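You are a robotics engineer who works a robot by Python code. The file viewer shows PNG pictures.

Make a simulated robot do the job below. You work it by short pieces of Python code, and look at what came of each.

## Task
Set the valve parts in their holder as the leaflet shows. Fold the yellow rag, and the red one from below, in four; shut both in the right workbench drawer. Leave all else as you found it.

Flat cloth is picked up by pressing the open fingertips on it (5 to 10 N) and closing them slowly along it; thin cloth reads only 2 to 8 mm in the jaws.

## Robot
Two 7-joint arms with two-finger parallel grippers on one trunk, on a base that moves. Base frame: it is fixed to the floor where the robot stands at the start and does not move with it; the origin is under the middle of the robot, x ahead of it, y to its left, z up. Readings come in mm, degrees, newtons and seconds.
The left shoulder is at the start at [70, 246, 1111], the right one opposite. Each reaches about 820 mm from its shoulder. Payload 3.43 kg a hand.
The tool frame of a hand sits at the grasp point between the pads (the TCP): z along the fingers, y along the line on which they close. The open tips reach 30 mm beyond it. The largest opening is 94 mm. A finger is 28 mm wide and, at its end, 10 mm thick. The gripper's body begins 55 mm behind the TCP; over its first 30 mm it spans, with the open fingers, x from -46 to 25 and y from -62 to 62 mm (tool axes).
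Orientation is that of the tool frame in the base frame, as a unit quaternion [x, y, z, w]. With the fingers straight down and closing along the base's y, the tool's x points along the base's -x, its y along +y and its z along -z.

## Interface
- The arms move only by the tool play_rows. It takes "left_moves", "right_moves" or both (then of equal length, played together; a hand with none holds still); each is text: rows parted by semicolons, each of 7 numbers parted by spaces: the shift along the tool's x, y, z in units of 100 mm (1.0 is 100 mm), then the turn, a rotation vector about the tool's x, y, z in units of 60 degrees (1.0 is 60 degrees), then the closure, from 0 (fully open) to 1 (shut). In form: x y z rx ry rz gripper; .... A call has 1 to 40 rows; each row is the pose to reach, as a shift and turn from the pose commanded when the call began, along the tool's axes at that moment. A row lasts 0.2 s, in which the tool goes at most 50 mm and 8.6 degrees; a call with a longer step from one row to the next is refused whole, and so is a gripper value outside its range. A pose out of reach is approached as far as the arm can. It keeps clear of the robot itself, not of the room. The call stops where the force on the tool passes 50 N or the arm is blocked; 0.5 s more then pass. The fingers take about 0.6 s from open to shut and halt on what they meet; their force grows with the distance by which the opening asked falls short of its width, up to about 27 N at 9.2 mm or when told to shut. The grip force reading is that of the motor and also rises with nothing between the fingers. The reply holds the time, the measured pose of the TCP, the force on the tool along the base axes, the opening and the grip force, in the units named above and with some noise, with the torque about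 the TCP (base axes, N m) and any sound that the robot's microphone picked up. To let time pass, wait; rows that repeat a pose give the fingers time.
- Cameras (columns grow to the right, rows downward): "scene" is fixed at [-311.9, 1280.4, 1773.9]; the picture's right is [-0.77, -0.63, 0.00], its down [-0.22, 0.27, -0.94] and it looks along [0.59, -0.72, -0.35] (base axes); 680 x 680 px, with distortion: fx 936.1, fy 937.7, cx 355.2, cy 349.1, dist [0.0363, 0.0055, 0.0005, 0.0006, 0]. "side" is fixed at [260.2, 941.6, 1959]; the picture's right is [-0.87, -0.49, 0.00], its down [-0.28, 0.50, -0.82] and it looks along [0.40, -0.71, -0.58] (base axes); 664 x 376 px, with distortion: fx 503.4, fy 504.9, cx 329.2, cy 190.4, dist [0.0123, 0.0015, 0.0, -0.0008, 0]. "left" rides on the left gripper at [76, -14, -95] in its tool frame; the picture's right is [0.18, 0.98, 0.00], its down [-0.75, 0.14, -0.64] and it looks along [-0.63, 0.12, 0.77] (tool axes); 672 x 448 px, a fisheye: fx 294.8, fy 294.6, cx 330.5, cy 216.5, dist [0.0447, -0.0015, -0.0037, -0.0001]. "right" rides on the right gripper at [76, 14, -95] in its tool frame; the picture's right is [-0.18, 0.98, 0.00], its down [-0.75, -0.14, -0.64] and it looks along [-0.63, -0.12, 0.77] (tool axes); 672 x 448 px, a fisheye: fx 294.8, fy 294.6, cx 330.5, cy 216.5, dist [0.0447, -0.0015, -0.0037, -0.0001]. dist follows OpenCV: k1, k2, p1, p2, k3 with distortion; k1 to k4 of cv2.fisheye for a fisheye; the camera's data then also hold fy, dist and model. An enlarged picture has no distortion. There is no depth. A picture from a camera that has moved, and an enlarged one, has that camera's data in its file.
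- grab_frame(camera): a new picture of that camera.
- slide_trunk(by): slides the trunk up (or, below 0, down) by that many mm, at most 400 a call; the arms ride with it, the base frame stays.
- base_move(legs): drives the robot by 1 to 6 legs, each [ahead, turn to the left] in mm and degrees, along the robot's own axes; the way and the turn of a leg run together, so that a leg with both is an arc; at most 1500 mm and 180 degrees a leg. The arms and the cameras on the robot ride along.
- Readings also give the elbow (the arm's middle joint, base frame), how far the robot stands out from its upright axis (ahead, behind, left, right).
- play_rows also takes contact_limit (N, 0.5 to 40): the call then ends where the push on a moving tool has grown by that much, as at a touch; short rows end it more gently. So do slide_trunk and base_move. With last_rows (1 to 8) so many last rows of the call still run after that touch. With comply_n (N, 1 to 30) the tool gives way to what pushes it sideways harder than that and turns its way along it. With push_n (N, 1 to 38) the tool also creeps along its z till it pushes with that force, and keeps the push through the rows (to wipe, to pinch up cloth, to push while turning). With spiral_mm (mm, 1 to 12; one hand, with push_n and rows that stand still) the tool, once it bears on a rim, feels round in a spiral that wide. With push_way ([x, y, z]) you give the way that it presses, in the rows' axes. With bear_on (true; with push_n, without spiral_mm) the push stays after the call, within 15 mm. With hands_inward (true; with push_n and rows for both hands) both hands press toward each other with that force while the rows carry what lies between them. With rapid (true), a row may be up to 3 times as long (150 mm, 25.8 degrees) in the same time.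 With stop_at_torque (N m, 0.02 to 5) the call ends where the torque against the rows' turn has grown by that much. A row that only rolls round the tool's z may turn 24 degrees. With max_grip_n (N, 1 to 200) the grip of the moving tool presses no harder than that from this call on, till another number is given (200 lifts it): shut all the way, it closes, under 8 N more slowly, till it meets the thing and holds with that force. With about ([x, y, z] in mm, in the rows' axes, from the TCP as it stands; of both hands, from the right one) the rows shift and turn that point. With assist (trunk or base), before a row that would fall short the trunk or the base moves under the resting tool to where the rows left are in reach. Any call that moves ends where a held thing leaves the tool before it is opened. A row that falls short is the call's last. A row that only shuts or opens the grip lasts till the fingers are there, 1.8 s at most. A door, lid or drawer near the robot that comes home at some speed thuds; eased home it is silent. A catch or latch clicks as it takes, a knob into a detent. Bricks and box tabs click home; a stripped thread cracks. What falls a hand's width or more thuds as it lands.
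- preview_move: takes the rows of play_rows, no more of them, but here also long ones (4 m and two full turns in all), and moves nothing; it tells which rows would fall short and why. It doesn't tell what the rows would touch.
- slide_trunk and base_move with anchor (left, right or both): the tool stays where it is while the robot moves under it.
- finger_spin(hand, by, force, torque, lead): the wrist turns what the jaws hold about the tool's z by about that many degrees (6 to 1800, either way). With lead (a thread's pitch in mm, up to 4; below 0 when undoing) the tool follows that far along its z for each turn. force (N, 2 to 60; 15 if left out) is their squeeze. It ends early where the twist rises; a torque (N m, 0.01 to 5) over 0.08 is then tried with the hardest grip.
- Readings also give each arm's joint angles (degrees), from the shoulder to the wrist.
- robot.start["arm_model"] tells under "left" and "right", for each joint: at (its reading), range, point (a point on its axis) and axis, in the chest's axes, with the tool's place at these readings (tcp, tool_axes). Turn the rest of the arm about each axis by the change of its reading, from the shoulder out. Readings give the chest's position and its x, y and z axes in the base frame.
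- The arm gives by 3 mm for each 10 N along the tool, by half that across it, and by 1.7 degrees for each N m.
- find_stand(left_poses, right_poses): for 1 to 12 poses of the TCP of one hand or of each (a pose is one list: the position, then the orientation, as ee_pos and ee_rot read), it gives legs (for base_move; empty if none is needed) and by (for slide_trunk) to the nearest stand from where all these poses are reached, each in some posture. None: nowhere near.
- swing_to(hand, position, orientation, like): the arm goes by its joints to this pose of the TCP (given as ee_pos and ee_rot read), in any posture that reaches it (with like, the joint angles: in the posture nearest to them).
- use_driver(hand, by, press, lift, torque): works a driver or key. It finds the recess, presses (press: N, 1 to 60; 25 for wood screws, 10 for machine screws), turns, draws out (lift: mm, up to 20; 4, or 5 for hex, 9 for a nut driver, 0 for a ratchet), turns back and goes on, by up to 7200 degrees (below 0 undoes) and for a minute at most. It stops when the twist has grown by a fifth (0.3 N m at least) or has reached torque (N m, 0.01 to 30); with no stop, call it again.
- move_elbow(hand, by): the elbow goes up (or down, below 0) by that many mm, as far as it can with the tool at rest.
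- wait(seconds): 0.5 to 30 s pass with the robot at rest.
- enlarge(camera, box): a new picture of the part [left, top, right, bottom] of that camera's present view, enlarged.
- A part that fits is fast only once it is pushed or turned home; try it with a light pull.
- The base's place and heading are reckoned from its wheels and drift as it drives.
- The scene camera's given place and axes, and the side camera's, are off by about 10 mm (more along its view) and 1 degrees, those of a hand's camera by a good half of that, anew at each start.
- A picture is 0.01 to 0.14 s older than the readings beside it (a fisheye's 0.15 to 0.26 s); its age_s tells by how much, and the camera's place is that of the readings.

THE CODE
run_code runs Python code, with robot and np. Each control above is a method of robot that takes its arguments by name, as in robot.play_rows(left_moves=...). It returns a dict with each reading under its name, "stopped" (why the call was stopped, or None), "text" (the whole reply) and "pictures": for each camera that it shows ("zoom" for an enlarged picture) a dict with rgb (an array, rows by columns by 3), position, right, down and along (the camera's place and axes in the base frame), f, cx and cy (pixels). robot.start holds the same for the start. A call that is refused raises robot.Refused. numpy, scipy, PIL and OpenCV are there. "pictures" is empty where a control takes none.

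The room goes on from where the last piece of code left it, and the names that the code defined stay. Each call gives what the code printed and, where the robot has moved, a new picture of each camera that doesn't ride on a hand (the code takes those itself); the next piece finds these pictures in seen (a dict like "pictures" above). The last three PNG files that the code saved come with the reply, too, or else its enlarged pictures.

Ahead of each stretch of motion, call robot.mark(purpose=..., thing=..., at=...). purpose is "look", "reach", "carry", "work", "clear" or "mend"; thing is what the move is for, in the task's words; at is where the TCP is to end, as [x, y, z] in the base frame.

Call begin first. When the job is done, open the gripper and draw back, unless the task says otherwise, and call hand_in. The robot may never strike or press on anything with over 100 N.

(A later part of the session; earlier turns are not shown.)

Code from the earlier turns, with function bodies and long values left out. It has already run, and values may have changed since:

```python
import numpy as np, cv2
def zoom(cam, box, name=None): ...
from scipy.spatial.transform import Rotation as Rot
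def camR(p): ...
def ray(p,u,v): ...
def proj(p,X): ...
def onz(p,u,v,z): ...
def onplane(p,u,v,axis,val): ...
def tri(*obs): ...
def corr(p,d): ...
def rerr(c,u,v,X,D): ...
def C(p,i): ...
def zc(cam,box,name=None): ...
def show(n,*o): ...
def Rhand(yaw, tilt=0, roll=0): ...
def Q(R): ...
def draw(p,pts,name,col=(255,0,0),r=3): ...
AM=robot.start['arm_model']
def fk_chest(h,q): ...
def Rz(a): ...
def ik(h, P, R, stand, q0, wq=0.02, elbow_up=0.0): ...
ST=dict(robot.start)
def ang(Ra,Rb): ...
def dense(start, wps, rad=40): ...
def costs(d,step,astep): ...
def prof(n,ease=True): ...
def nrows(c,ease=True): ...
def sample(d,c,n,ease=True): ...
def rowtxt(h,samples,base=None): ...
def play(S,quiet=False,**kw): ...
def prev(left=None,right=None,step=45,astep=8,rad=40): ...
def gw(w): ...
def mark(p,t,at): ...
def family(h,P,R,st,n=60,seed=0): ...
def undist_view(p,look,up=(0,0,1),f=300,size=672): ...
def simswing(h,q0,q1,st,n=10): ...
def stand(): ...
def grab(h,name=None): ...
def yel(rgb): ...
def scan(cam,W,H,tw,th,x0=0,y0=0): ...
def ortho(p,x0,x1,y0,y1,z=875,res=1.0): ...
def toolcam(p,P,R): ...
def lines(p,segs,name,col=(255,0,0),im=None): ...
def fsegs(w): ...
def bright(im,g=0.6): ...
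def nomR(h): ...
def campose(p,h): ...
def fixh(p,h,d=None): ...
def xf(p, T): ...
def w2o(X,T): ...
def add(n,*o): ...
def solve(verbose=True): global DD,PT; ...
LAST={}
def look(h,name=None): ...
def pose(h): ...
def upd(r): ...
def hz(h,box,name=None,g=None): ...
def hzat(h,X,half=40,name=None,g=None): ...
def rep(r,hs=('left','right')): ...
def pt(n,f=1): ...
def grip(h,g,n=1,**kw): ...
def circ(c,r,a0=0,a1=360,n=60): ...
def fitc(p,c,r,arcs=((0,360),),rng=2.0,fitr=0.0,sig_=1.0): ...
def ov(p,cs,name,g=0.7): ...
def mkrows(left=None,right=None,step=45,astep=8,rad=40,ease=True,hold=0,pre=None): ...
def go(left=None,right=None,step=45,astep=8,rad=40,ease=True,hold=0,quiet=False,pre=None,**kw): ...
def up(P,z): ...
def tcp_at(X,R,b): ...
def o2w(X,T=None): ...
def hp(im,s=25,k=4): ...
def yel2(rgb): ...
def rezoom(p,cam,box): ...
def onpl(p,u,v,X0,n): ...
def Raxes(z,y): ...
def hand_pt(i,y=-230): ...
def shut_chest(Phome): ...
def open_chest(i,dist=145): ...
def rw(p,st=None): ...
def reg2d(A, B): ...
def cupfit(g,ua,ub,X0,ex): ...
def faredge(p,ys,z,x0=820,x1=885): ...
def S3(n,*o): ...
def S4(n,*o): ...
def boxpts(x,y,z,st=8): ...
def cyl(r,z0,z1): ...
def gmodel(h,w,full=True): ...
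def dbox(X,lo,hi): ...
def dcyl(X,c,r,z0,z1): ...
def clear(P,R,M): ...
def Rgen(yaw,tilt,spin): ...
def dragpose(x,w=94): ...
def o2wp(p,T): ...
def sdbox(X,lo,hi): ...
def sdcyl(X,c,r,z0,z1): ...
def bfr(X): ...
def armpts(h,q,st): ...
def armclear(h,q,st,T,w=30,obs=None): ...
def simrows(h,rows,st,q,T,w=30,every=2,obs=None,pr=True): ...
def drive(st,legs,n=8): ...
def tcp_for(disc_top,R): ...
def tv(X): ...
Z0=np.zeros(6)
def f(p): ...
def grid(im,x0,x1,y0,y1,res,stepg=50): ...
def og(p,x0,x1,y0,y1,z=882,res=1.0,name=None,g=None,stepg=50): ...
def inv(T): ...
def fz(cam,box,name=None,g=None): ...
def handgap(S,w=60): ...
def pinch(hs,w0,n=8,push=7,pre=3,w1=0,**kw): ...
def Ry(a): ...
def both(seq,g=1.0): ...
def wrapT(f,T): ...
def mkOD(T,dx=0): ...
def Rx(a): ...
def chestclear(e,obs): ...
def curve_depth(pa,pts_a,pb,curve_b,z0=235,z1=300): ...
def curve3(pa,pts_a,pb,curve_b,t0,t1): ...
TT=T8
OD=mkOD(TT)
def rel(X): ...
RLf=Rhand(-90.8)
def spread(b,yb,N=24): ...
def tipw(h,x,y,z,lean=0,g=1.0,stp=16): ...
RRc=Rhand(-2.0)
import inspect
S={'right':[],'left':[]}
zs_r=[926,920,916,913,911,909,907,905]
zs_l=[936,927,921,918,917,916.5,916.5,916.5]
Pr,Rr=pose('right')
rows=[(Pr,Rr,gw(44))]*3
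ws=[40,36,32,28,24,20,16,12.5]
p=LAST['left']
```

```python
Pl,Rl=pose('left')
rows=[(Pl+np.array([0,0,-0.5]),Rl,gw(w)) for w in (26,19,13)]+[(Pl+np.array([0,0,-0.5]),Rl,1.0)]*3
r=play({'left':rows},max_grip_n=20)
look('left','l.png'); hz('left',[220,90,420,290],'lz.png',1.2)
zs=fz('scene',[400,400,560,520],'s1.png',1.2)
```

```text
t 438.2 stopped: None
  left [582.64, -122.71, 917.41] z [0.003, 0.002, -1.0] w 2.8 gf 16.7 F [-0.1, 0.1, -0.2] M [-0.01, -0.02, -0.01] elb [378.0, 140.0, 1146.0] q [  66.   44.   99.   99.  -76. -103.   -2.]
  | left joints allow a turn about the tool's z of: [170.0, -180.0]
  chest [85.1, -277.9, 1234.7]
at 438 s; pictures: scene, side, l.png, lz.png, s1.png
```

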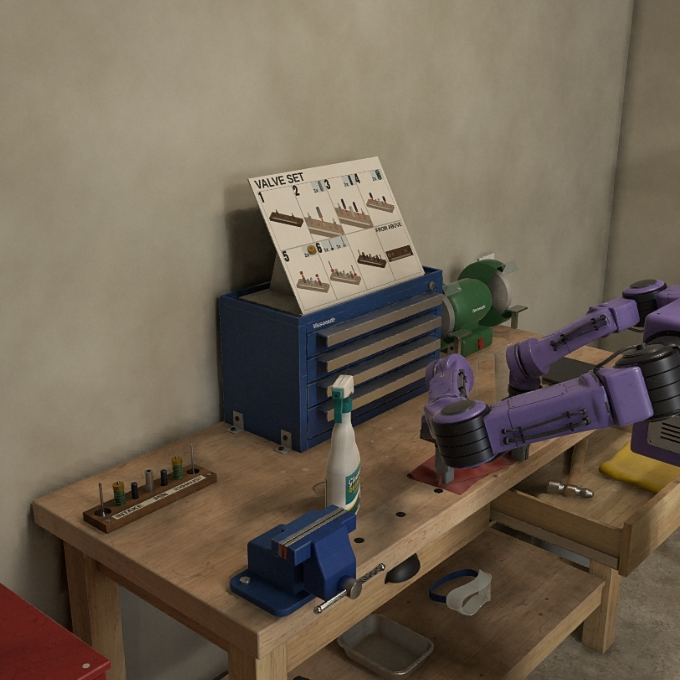

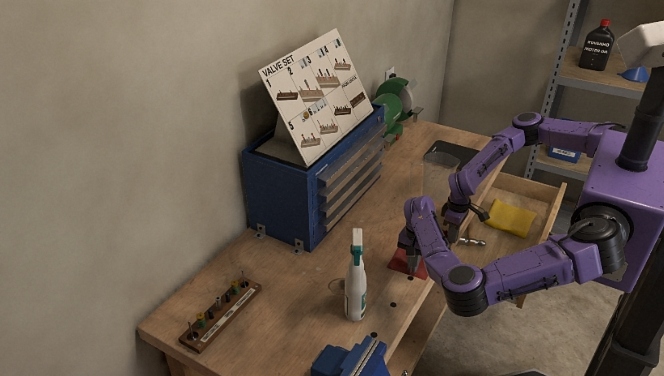

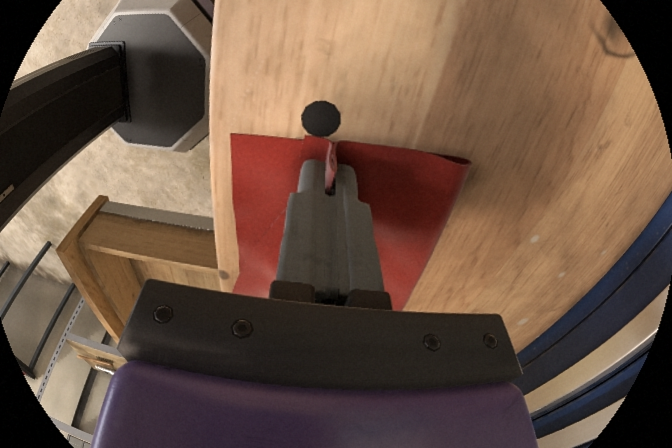

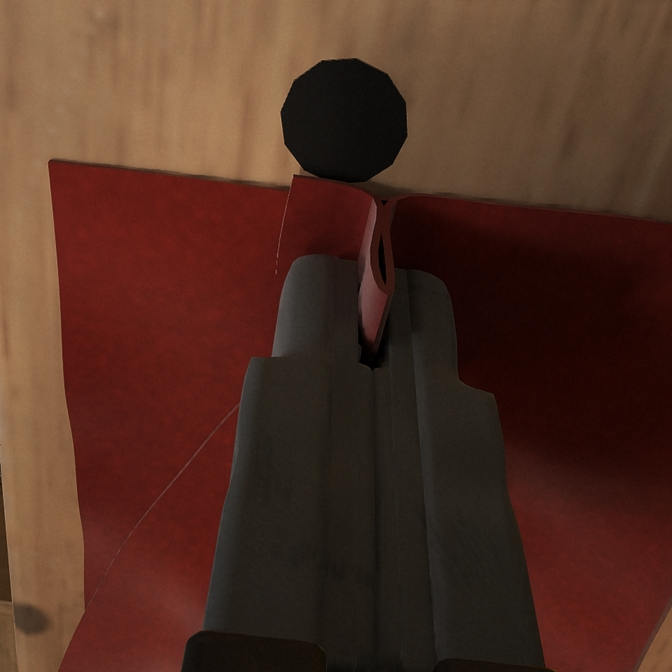

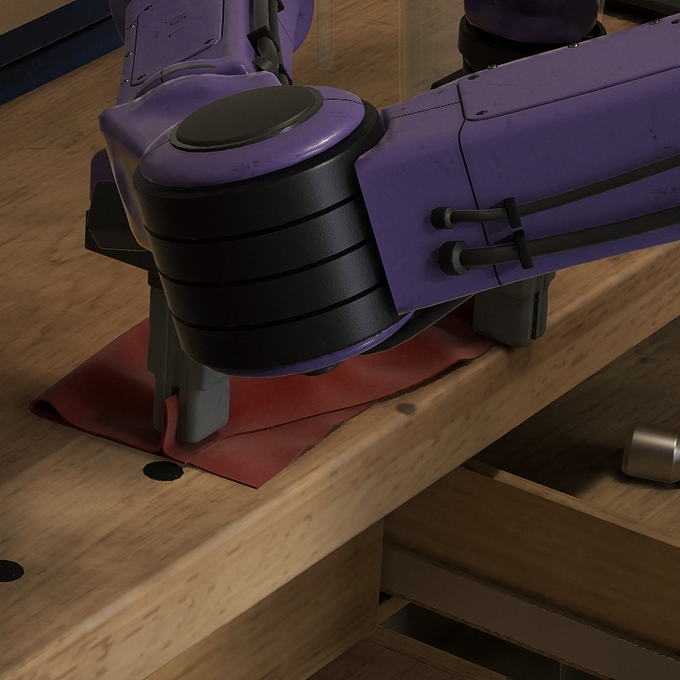

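```python
def LT(x,y,z,stp=18,g=1.0): return (np.array([x-2,y,z+30.]),RLf,g,stp)
def RT(x,y,z,stp=22,g=1.0): return (np.array([x-14,y,z+30.]),RRc,g,stp)
def sync(Lw,Rw,ns):
    # piecewise-linear synchronous waypoints, smoothed; ns rows per leg
    out={}
    for h,W in (('left',Lw),('right',Rw)):
        P0,R0=pose(h); pts=[P0]+[w[0] for w in W]; Rs=[R0]+[w[1] for w in W]
        from scipy.interpolate import PchipInterpolator
        from scipy.spatial.transform import Slerp
        t=np.concatenate([[0],np.cumsum(ns)])
        f=PchipInterpolator(t,np.array(pts)); sl=Slerp(t,Rot.from_matrix(np.array(Rs)))
        N=int(t[-1]); u=np.arange(1,N+1)/N; u=0.5*u+0.5*(3*u**2-2*u**3)
        out[h]=[(f(v*N),sl(min(v*N,t[-1])).as_matrix(),W[-1][2]) for v in u]
    return out
Lw=[LT(585,-122,891),LT(598,-121,907),LT(645,-119,952),LT(688,-116,928)]
Rw=[RT(558,-313,914),RT(600,-311,955),RT(655,-307,1001),RT(703,-304,977)]
S=sync(Lw,Rw,[3,3,4,3])
for a,b in zip(S['left'],S['right']): print(np.round(a[0]),np.round(b[0]),round(np.linalg.norm(a[0]+[2,0,0]-b[0]-[14,0,0]),1))
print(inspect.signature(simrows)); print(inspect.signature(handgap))
for h in S:
    simrows(h,S[h],every=3)
print(handgap(S,3))
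print(robot.preview_move(left_moves=rowtxt('left',S['left']),right_moves=rowtxt('right',S['right']))['text'])
```

```text
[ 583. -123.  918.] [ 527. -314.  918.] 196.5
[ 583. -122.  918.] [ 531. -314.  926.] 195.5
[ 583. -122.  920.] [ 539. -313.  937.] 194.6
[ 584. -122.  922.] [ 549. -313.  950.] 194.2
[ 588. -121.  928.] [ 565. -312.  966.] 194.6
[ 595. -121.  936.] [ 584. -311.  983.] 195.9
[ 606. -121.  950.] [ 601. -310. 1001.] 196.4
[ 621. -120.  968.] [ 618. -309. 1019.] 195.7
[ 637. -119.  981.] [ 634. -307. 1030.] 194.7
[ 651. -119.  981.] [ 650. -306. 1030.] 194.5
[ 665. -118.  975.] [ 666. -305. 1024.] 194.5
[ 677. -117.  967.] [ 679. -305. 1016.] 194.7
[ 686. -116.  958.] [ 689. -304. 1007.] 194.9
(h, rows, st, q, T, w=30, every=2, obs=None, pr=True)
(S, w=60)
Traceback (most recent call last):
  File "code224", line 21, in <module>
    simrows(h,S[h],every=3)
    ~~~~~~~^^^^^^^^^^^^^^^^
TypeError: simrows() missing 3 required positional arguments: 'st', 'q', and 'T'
at 438 s; pictures: none, as the robot has not moved
```

```python
print(OD)
print(robot.preview_move(left_moves=rowtxt('left',S['left']),right_moves=rowtxt('right',S['right']))['text'])
```

```text
{'bottle': <function wrapT.<locals>.<lambda> at 0x7f26064e2200>, 'vise': <function wrapT.<locals>.<lambda> at 0x7f26064e2340>, 'toolchest': <function wrapT.<locals>.<lambda> at 0x7f26064e1c60>, 'leaflet': <function wrapT.<locals>.<lambda> at 0x7f26064e1bc0>, 'jug': <function wrapT.<locals>.<lambda> at 0x7f26064e1260>, 'grinder': <function wrapT.<locals>.<lambda> at 0x7f26064e1300>, 'scale': <function wrapT.<locals>.<lambda> at 0x7f26064e27a0>, 'wall': <function wrapT.<locals>.<lambda> at 0x7f26064e2700>, 'benchtop': <function <lambda>.<locals>.<lambda> at 0x7f26064e19e0>, 'dfront': <function <lambda>.<locals>.<lambda>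 at 0x7f26064e00e0>, 'dpull': <function <lambda>.<locals>.<lambda> at 0x7f26064e0fe0>, 'dleft': <function <lambda>.<locals>.<lambda> at 0x7f26064e0f40>, 'dright': <function <lambda>.<locals>.<lambda> at 0x7f26064e16c0>, 'dfloor': <function <lambda>.<locals>.<lambda> at 0x7f26064e1620>, 'apron': <function <lambda> at 0x7f26064e0040>, 'shelf': <function <lambda> at 0x7f26064e31a0>}
every row is in reach
at 438 s; pictures: scene, side
```

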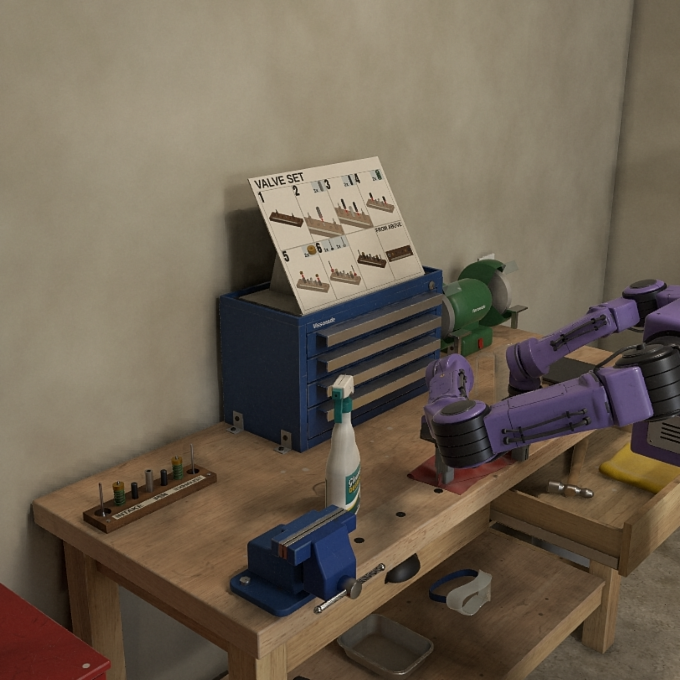

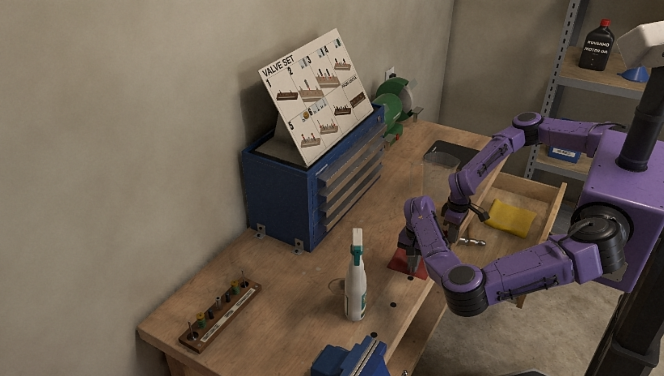

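```python
OD2={k:v for k,v in OD.items() if k not in ('benchtop',)}
for h in S:
    simrows(h,S[h],stand(),np.array(ST[h+'_joint angles']),Z0,30,every=3,obs=OD2)
print(handgap(S,30))
```

```text
0 [583.0, -123.0, 918.0] e 0.0 elb [377.0, 140.0, 1146.0] q [66, 44, 99, 100, -76, -103, -2] (53, 'apron')
3 [584.0, -122.0, 922.0] e 0.0 elb [377.0, 141.0, 1148.0] q [67, 44, 99, 100, -76, -103, -2] (57, 'apron')
6 [606.0, -121.0, 950.0] e 0.0 elb [387.0, 133.0, 1159.0] q [70, 42, 100, 96, -71, -107, -3] (65, 'bottle')
9 [651.0, -119.0, 981.0] e 0.0 elb [406.0, 111.0, 1172.0] q [74, 37, 102, 85, -67, -111, -7] (53, 'bottle')
12 [686.0, -116.0, 958.0] e 0.0 elb [417.0, 84.0, 1163.0] q [73, 31, 102, 72, -71, -108, -15] (43, 'bottle')
0 [527.0, -314.0, 918.0] e 0.0 elb [416.0, -625.0, 1173.0] q [78, 24, 83, 99, -74, -95, 107] (56, 'apron')
3 [549.0, -313.0, 950.0] e 0.0 elb [421.0, -619.0, 1189.0] q [81, 23, 85, 96, -69, -99, 105] (85, 'apron')
6 [601.0, -310.0, 1001.0] e 0.0 elb [430.0, -598.0, 1213.0] q [86, 19, 88, 84, -61, -105, 99] (91, 'jug')
9 [650.0, -306.0, 1030.0] e 0.0 elb [437.0, -566.0, 1224.0] q [88, 12, 91, 69, -57, -109, 93] (109, 'jug')
12 [689.0, -304.0, 1007.0] e 0.0 elb [439.0, -528.0, 1211.0] q [85, 5, 91, 53, -61, -107, 83] (95, 'toolchest')
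[69, 68, 66, 62, 60, 60, 59, 58, 58, 57, 57, 57, 57]
at 438 s; pictures: none, as the robot has not moved
```

```python
mark('mend','red rag',[689,-304,1007])
r=play(S)
look('left','l.png'); look('right','r.png')
zs=fz('scene',[370,370,550,520],'s1.png',1.2)
```

```text
t 441.4 stopped: None
  left [686.28, -115.65, 956.98] z [-0.001, 0.001, -1.0] w 2.8 gf 16.5 F [-0.3, -0.2, -0.3] M [0.02, -0.02, 0.02] elb [418.0, 84.0, 1162.0] q [  73.   31.  103.   72.  -70. -108.  -15.]
  right [689.06, -302.66, 1002.93] z [-0.005, -0.0, -1.0] w 2.8 gf 26.9 F [0.3, -0.3, -0.2] M [0.06, 0.04, -0.02] elb [440.0, -524.0, 1209.0] q [  85.    4.   91.   52.  -60. -107.   82.]
  | left joints allow a turn about the tool's z of: [160.0, -190.0]
  | right joints allow a turn about the tool's z of: [120.0, -260.0]
  chest [85.7, -277.5, 1234.0]
at 442 s; pictures: scene, side, l.png, r.png, s1.png
```

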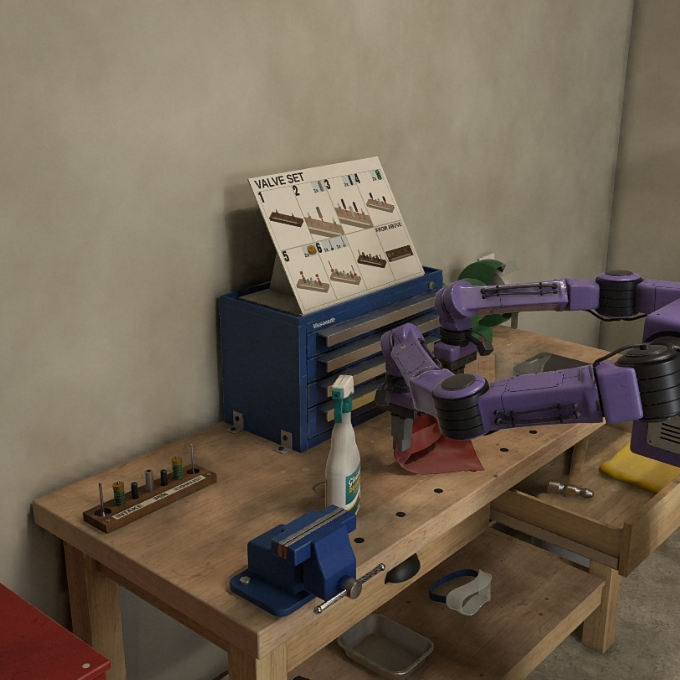

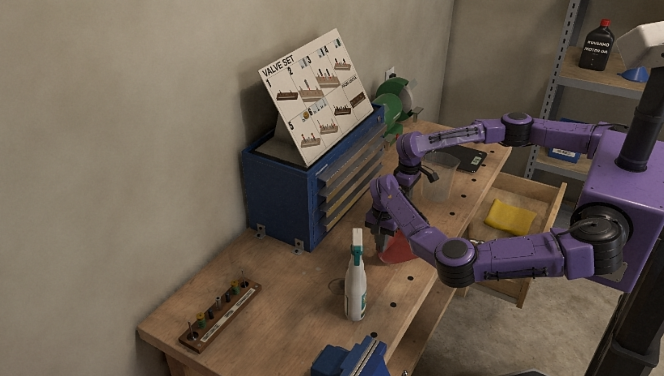

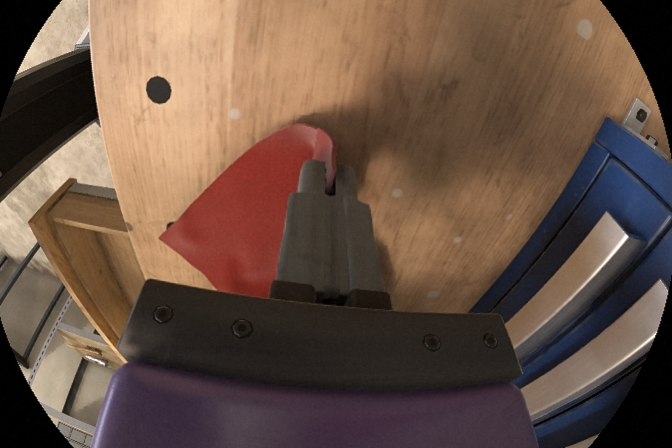

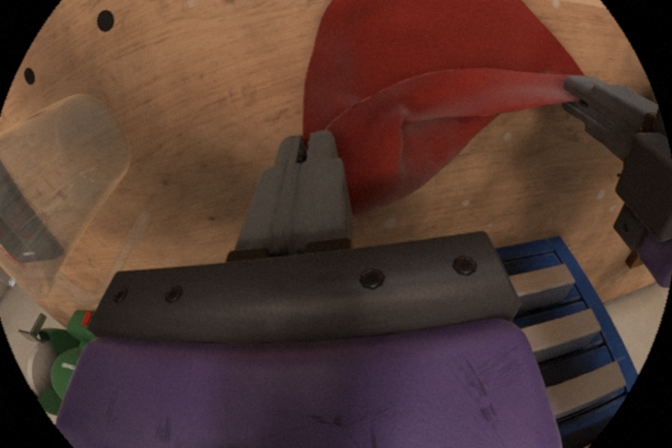

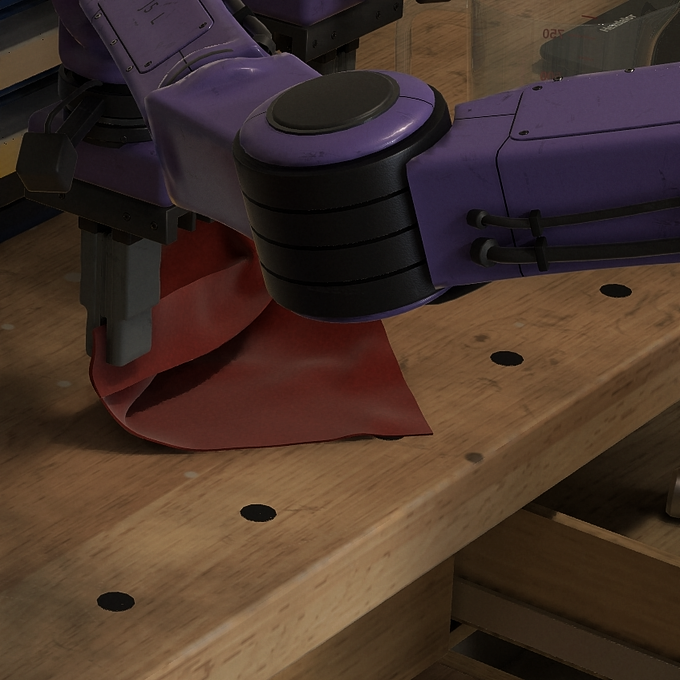

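```python
pl=LAST['left']; pr=LAST['right']
a=og(pl,480,800,-440,-60,z=880,res=0.5,name='a.png',g=1.2)
b=og(pr,480,800,-440,-60,z=880,res=0.5,name='b.png',g=1.4)
sc=fz('scene',[370,380,530,520]); c=og(sc,480,800,-440,-60,z=880,res=0.5,name='c.png',g=1.4)
print(onz(pl,(160,238),880))
```

```text
Traceback (most recent call last):
  File "code228", line 5, in <module>
    print(onz(pl,(160,238),880))
          ~~~^^^^^^^^^^^^^^^^^^
TypeError: onz() missing 1 required positional argument: 'z'
at 442 s; pictures: a.png, b.png, c.png
```

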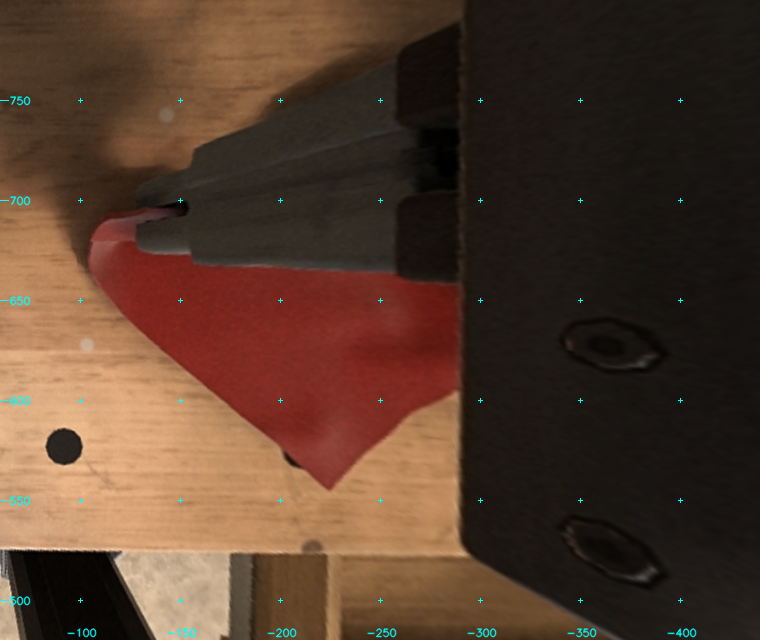

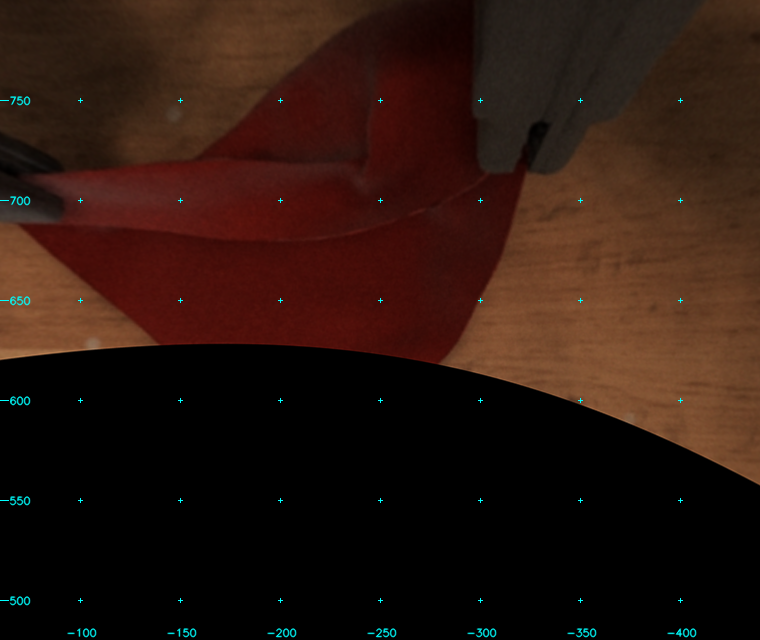

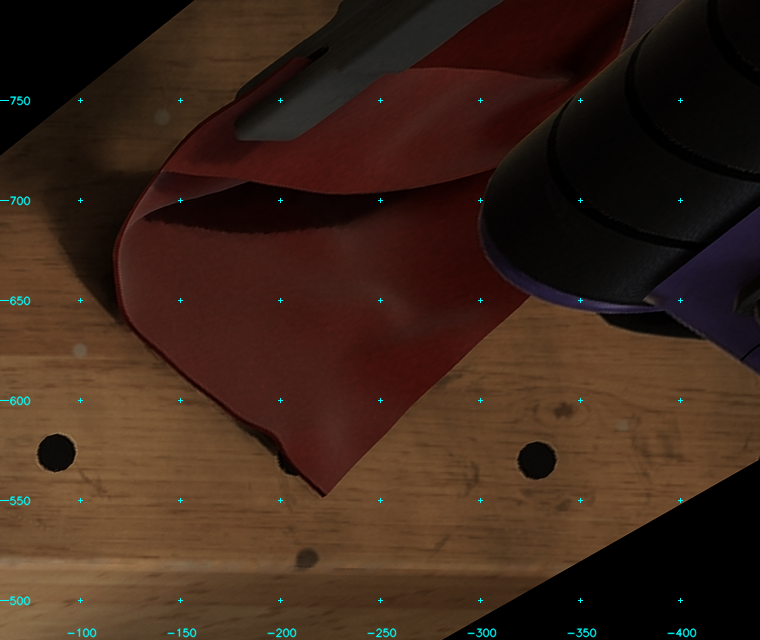

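```python
hz('right',[230,0,500,240],'rz.png',1.6)
hz('right',[270,100,370,200],'rz2.png',1.8)
zd=fz('side',[360,190,460,280],'s2.png',1.3)
```

```text
at 442 s; pictures: rz.png, rz2.png, s2.png
```

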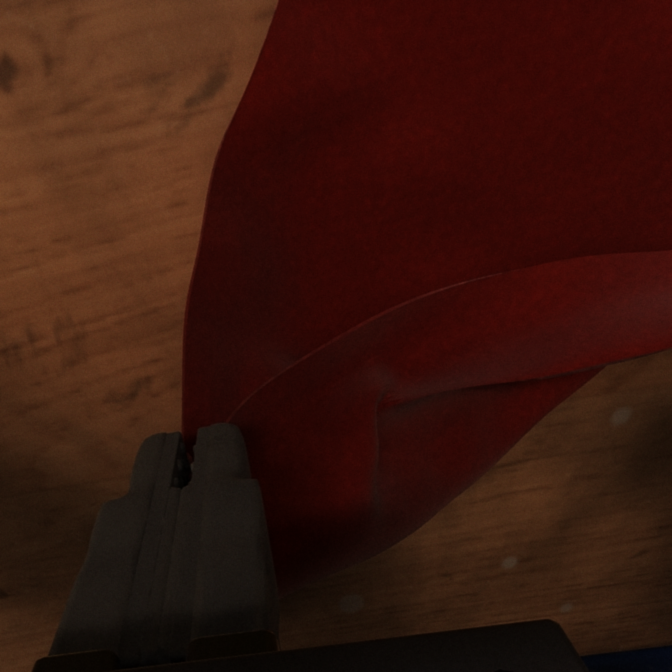

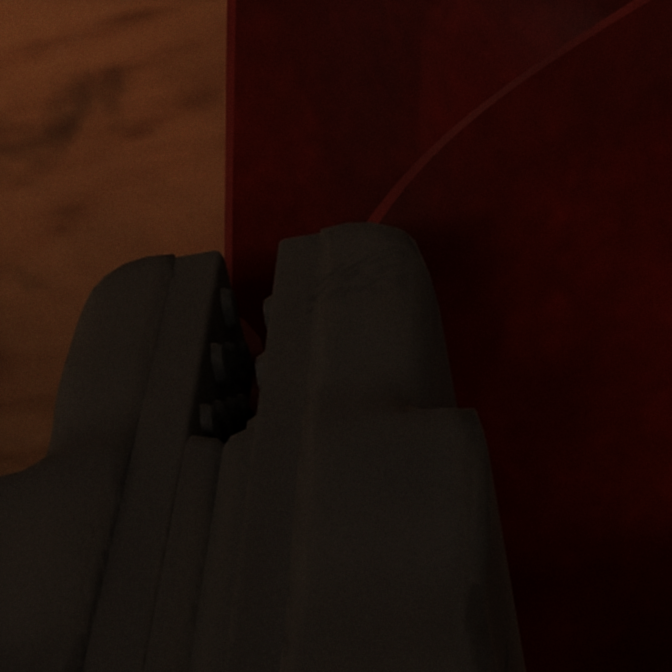

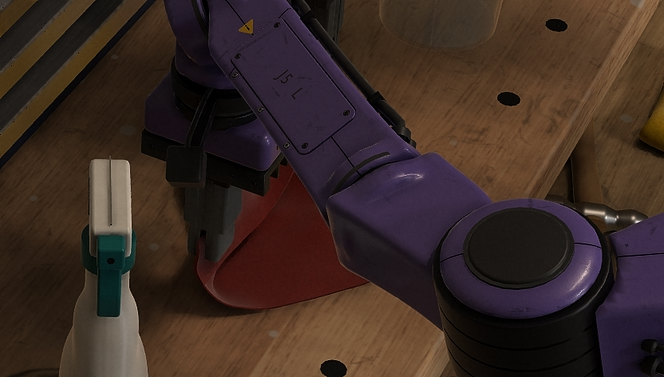

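```python
mark('mend','red rag',pose('right')[0])
r=grip('right',gw(8),3)
look('right','r.png'); hz('right',[230,0,500,240],'rz.png',1.6)
zs=fz('scene',[370,370,550,520],'s1.png',1.2)
```

```text
t 442.6 stopped: None
  right [689.3, -302.59, 1003.69] z [-0.005, -0.0, -1.0] w 7.5 gf 0.1 F [0.5, 0.1, -0.2] M [-0.03, 0.07, -0.02] elb [440.0, -524.0, 1209.0] q [  85.    4.   91.   52.  -60. -107.   82.]
  | right joints allow a turn about the tool's z of: [120.0, -260.0]
  chest [85.9, -277.6, 1234.0]
at 443 s; pictures: scene, side, r.png, rz.png, s1.png
```

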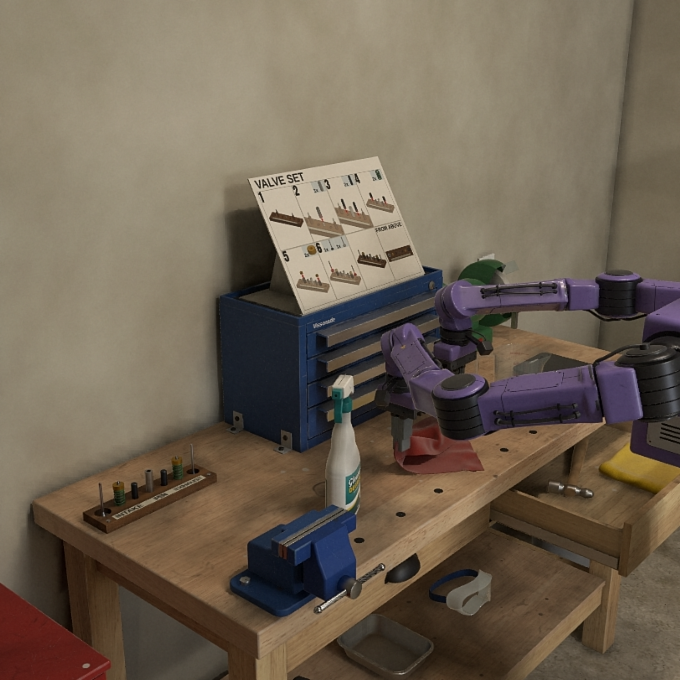

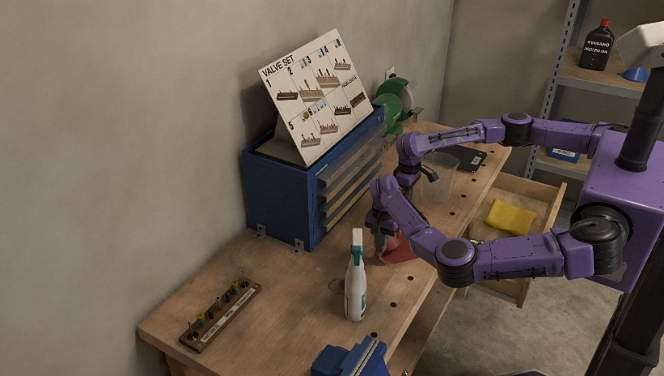

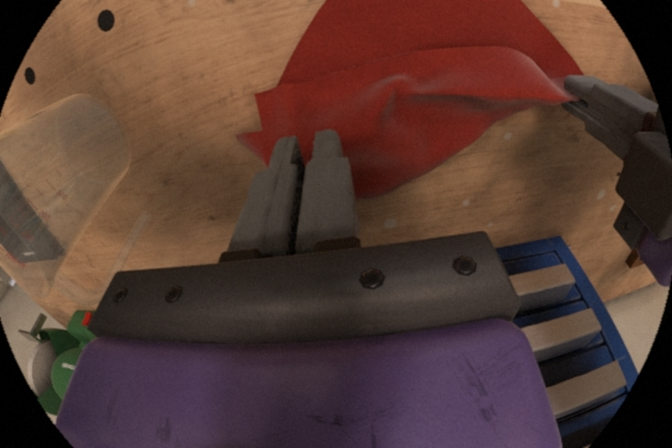

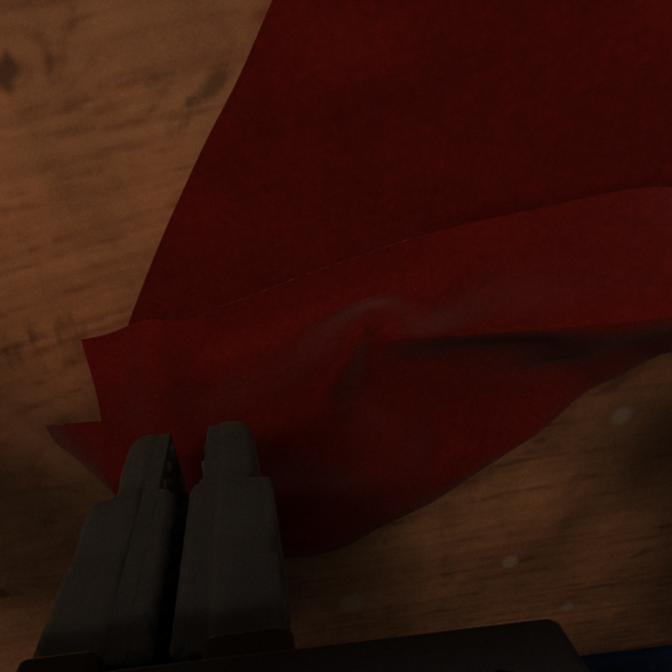

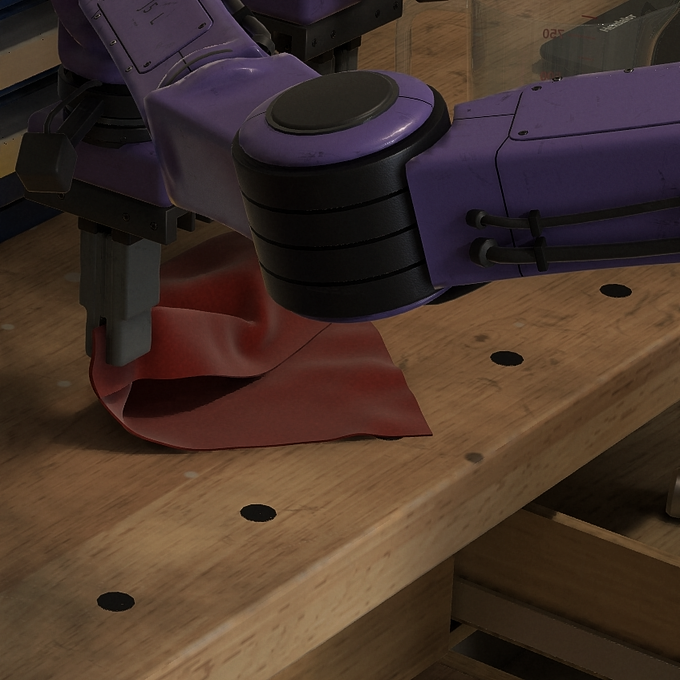

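```python
pr=look('right'); pl=look('left')
z=hz('right',[210,0,590,253])
b=og(z,540,860,-440,-60,z=882,res=0.5,name='b.png',g=1.8)
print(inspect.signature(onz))
for nm,uv in (('TR',(256,93)),('FR',(237,137))):
    print(nm,onz(pr,*uv,881))
```

```text
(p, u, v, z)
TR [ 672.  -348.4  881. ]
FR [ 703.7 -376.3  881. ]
at 443 s; pictures: b.png
```

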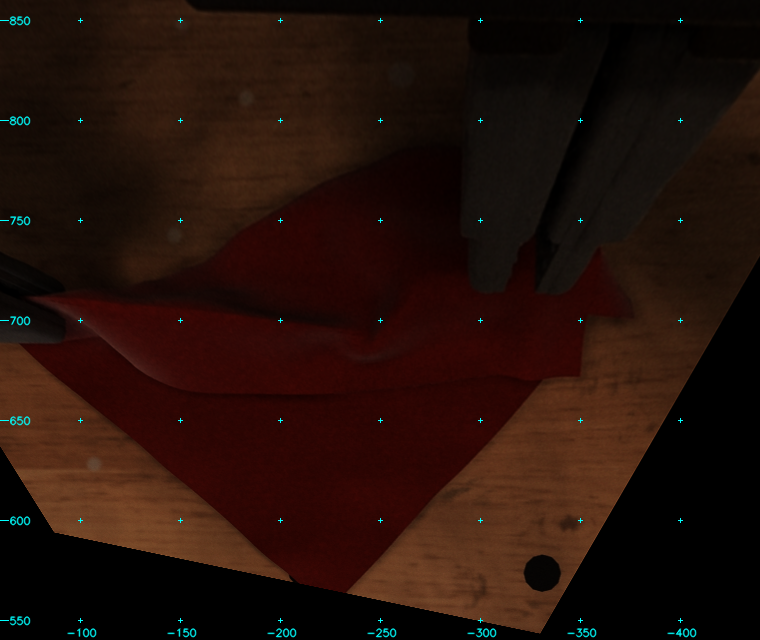

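```python
print(AM['left']['range'],AM['right']['range'])
def armgap(qL,qR,st=None,w=40):
    st=st or stand(); A=[]
    for h,q in (('left',qL),('right',qR)):
        X,r,P,R=armpts(h,q,st); H=np.vstack(gmodel(h,w))@R.T+P
        A.append((np.vstack([X,H]),np.r_[r,np.zeros(len(H))]))
    D=np.linalg.norm(A[0][0][:,None]-A[1][0][None],axis=2)-A[0][1][:,None]-A[1][1][None]
    i,j=np.unravel_index(D.argmin(),D.shape); return round(D.min()),np.round(A[0][0][i]),np.round(A[1][0][j])
qL=np.array(ST['left_joint angles']); qR=np.array(ST['right_joint angles'])
for yaw in (-2,20,45,90):
    q,e,pts=ik('right',[588,-225,912],Rhand(yaw),stand(),qR+[0,0,0,20,0,0,0])
    print(yaw,round(e,1),np.round(q),armgap(qL,q))
```

```text
[[-66.0, 170.0], [-23.0, 147.0], [-147.0, 147.0], [2.0, 144.0], [-164.0, 164.0], [-164.0, 164.0], [-172.0, 172.0]] [[-66.0, 170.0], [-23.0, 147.0], [-147.0, 147.0], [2.0, 144.0], [-164.0, 164.0], [-164.0, 164.0], [-172.0, 172.0]]
-2 0.0 [ 77.   3.  84.  69. -71. -95.  98.] (12, array([ 625., -160., 1013.]), array([ 615., -166., 1014.]))
20 0.0 [ 76.   3.  86.  69. -72. -97.  76.] (19, array([ 639., -159., 1133.]), array([ 632., -176., 1137.]))
45 0.0 [ 74.   3.  88.  69. -74. -99.  52.] (18, array([ 639., -159., 1133.]), array([ 626., -171., 1137.]))
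90 0.0 [  72.    3.   91.   69.  -75. -101.    7.] (20, array([ 625., -160., 1043.]), array([ 588., -225., 1047.]))
at 443 s; pictures: none, as the robot has not moved
```

```python
def simboth(S,w=40,obs=None,every=2,pr=True,qL=None,qR=None):
    obs=obs or OD2; st=stand()
    qL=np.array(ST['left_joint angles']) if qL is None else qL; qR=np.array(ST['right_joint angles']) if qR is None else qR
    n=max(len(v) for v in S.values())
    for i in range(n):
        eL=eR=0
        if 'left' in S: qL,eL,_=ik('left',*S['left'][i][:2],st,qL)
        if 'right' in S: qR,eR,_=ik('right',*S['right'][i][:2],st,qR)
        if pr and (i%every==0 or i==n-1):
            print(i,[np.round(S[h][i][0]).astype(int).tolist() for h in S],'e',round(eL),round(eR),'gap',armgap(qL,qR,st,w)[0],armclear('left',qL,st,Z0,w,obs),armclear('right',qR,st,Z0,w,obs),np.round(qL).astype(int).tolist(),np.round(qR).astype(int).tolist())
    return qL,qR
def prev(S): print(robot.preview_move(**{h+'_moves':rowtxt(h,S[h]) for h in S})['text'])
S=mkrows(left=[([688,-100,974],RLf,1.0)],right=[([620,-275,975],RRc,gw(30)),([588,-226,940],RRc,gw(42))],step=32)
simboth(S,every=1); prev(S)
```

```text
0 [[686, -114, 958], [680, -299, 1000]] e 0 0 gap 54 (42, 'bottle') (102, 'toolchest') [73, 31, 102, 73, -70, -108, -15] [85, 6, 91, 56, -61, -106, 84]
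1 [[687, -112, 961], [661, -291, 992]] e 0 0 gap 49 (41, 'bottle') (107, 'jug') [73, 31, 103, 73, -70, -108, -15] [84, 8, 90, 62, -61, -105, 88]
2 [[687, -109, 964], [638, -281, 982]] e 0 0 gap 48 (39, 'bottle') (114, 'jug') [73, 32, 103, 73, -70, -109, -15] [84, 9, 89, 68, -63, -103, 92]
3 [[687, -106, 967], [618, -267, 970]] e 0 0 gap 44 (38, 'bottle') (105, 'apron') [74, 32, 103, 73, -69, -109, -15] [83, 9, 87, 72, -64, -102, 96]
4 [[688, -103, 970], [603, -249, 957]] e 0 0 gap 37 (37, 'bottle') (92, 'apron') [74, 33, 103, 73, -69, -109, -15] [82, 7, 86, 73, -66, -100, 98]
5 [[688, -101, 973], [593, -234, 946]] e 0 0 gap 27 (34, 'bottle') (81, 'apron') [74, 33, 103, 74, -69, -110, -15] [81, 5, 86, 72, -67, -99, 99]
6 [[688, -100, 974], [588, -226, 940]] e 0 0 gap 21 (33, 'bottle') (75, 'apron') [74, 33, 103, 74, -68, -110, -15] [80, 4, 85, 72, -68, -98, 100]
every row is in reach
at 443 s; pictures: scene, side
```

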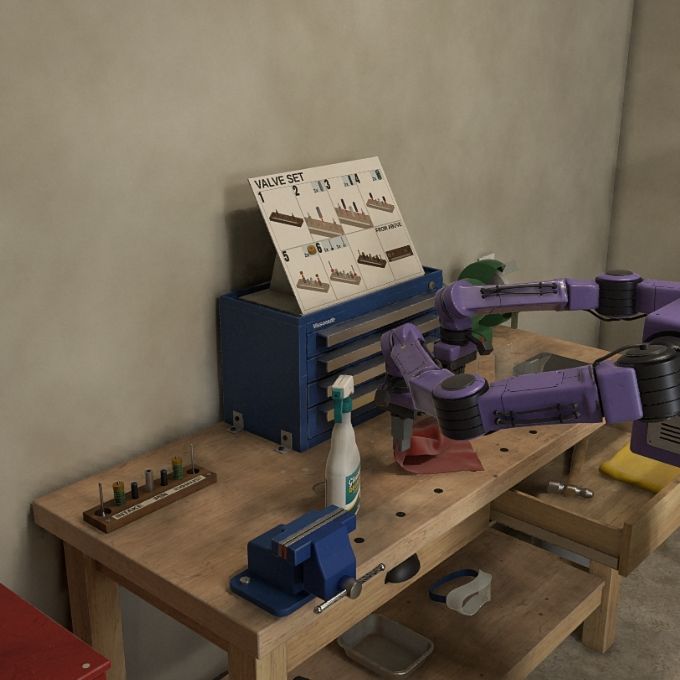

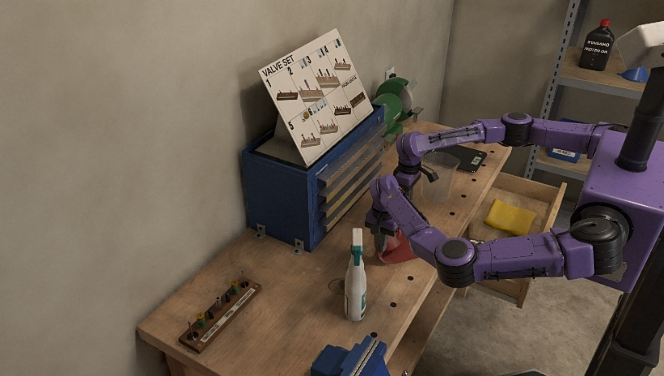

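```python
S=mkrows(left=[([709,-110,939],RLf,1.0)],right=[([620,-275,975],RRc,gw(30)),([587,-226,936],RRc,gw(42))],step=32)
simboth(S,every=2)
mark('mend','red rag',[587,-226,912])
r=play(S)
pr=look('right','r.png'); z=hz('right',[220,40,440,260],'rz.png',1.4)
og(z,520,660,-290,-150,z=881,res=0.25,name='b.png',g=1.5,stepg=20)
```

```text
0 [[688, -115, 956], [680, -299, 1000]] e 0 0 gap 54 (42, 'bottle') (103, 'toolchest') [73, 31, 102, 72, -71, -108, -15] [85, 6, 91, 56, -61, -106, 85]
2 [[696, -113, 950], [638, -281, 981]] e 0 0 gap 46 (41, 'bottle') (115, 'jug') [72, 29, 103, 69, -72, -107, -17] [84, 9, 89, 69, -63, -103, 93]
4 [[704, -111, 943], [602, -249, 954]] e 0 0 gap 32 (40, 'bottle') (89, 'apron') [72, 28, 103, 65, -73, -106, -20] [81, 7, 86, 73, -66, -100, 98]
6 [[709, -110, 939], [587, -226, 936]] e 0 0 gap 16 (39, 'bottle') (71, 'apron') [72, 27, 103, 63, -73, -105, -21] [80, 4, 85, 72, -68, -98, 100]
t 444.5 stopped: None
  left [709.19, -110.97, 938.79] z [-0.002, 0.001, -1.0] w 2.8 gf 16.7 F [-0.8, -0.3, 0.1] M [0.03, -0.09, -0.01] elb [425.0, 64.0, 1158.0] q [  72.   26.  102.   63.  -73. -105.  -22.]
  right [586.95, -226.44, 935.29] z [0.002, -0.003, -1.0] w 40.5 gf 0.0 F [0.7, 0.1, -0.1] M [-0.01, 0.11, -0.01] elb [436.0, -520.0, 1182.0] q [ 80.   3.  84.  72. -68. -97.  99.]
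  | left joints allow a turn about the tool's z of: [150.0, -200.0]
  | right joints allow a turn about the tool's z of: [100.0, -270.0]
  chest [85.9, -277.7, 1234.1]
at 444 s; pictures: scene, side, r.png, rz.png, b.png
```

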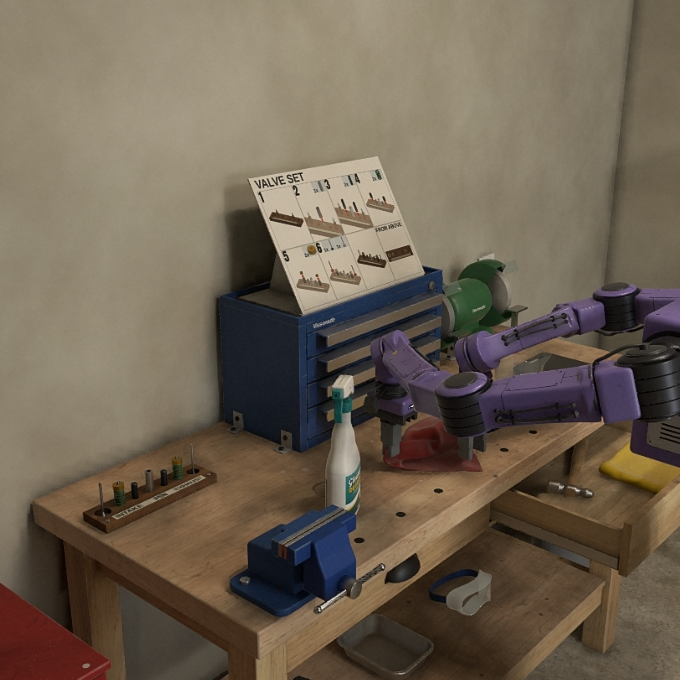

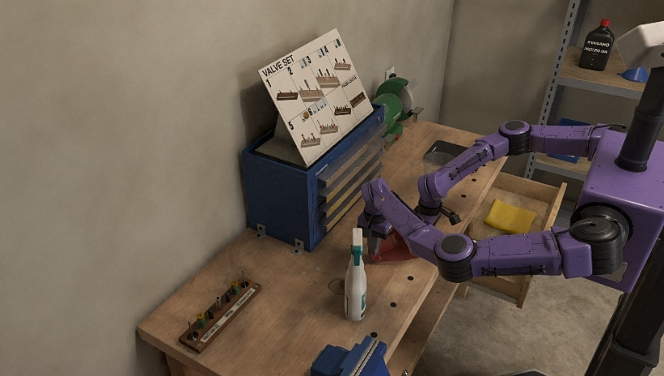

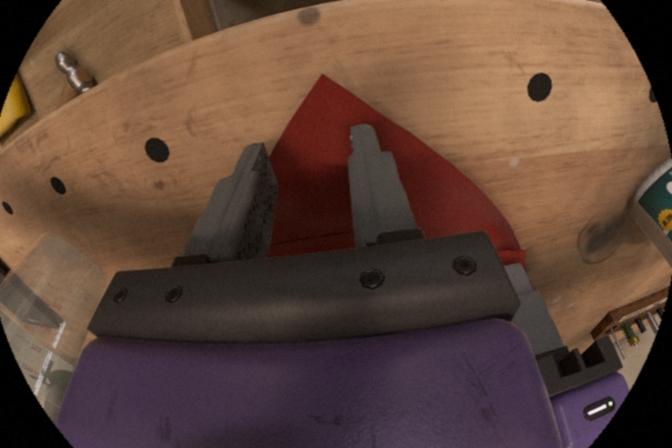

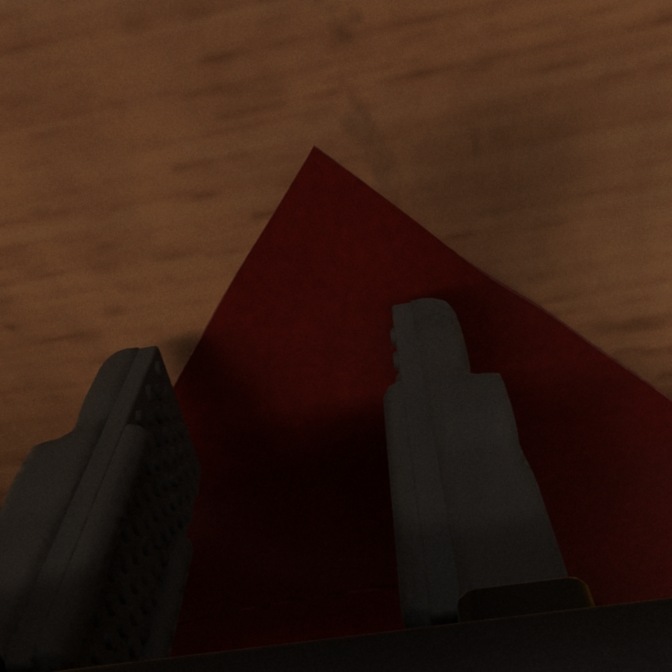

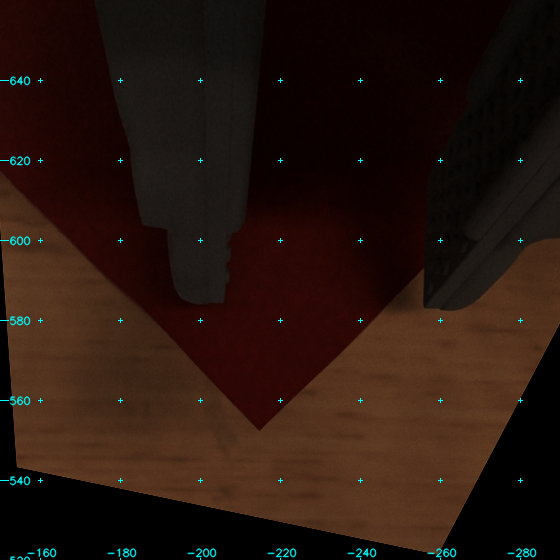

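```python
rows=[(np.array([586,y,z],float),RRc,gw(40.5)) for y,z in ((-225,929),(-224,922),(-223,917),(-223,914),(-223,912),(-223,910),(-223,908),(-223,906))]
simboth({'right':rows[:5]},every=2)
r=play({'right':rows},contact_limit=4)
```

```text
0 [[586, -225, 929]] e 0 0 gap 17 (39, 'bottle') (64, 'apron') [72, 26, 102, 63, -73, -105, -22] [80, 3, 84, 71, -69, -96, 99]
2 [[586, -223, 917]] e 0 0 gap 16 (39, 'bottle') (52, 'apron') [72, 26, 102, 63, -73, -105, -22] [78, 2, 83, 70, -70, -95, 98]
4 [[586, -223, 912]] e 0 0 gap 16 (39, 'bottle') (47, 'apron') [72, 26, 102, 63, -73, -105, -22] [78, 2, 83, 70, -70, -95, 98]
t 446.6 stopped: stopped in row 8 (right hand): the force on the tool changed by as much as was asked; the commanded pose now lies on the row's line, as far along as the tool got
  right [586.25, -223.01, 911.98] z [-0.004, 0.003, -1.0] w 40.5 gf 0.0 F [-0.6, -0.1, 0.7] M [-0.03, -0.08, 0.02] elb [433.0, -514.0, 1169.0] q [ 78.   2.  84.  69. -70. -95.  97.]
  | right joints allow a turn about the tool's z of: [100.0, -270.0]
  | stopped in row 8 (right hand): the force on the tool changed by as much as was asked; the commanded pose now lies on the row's line, as far along as the tool got
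  chest [85.8, -277.6, 1234.7]
at 447 s; pictures: scene, side
```

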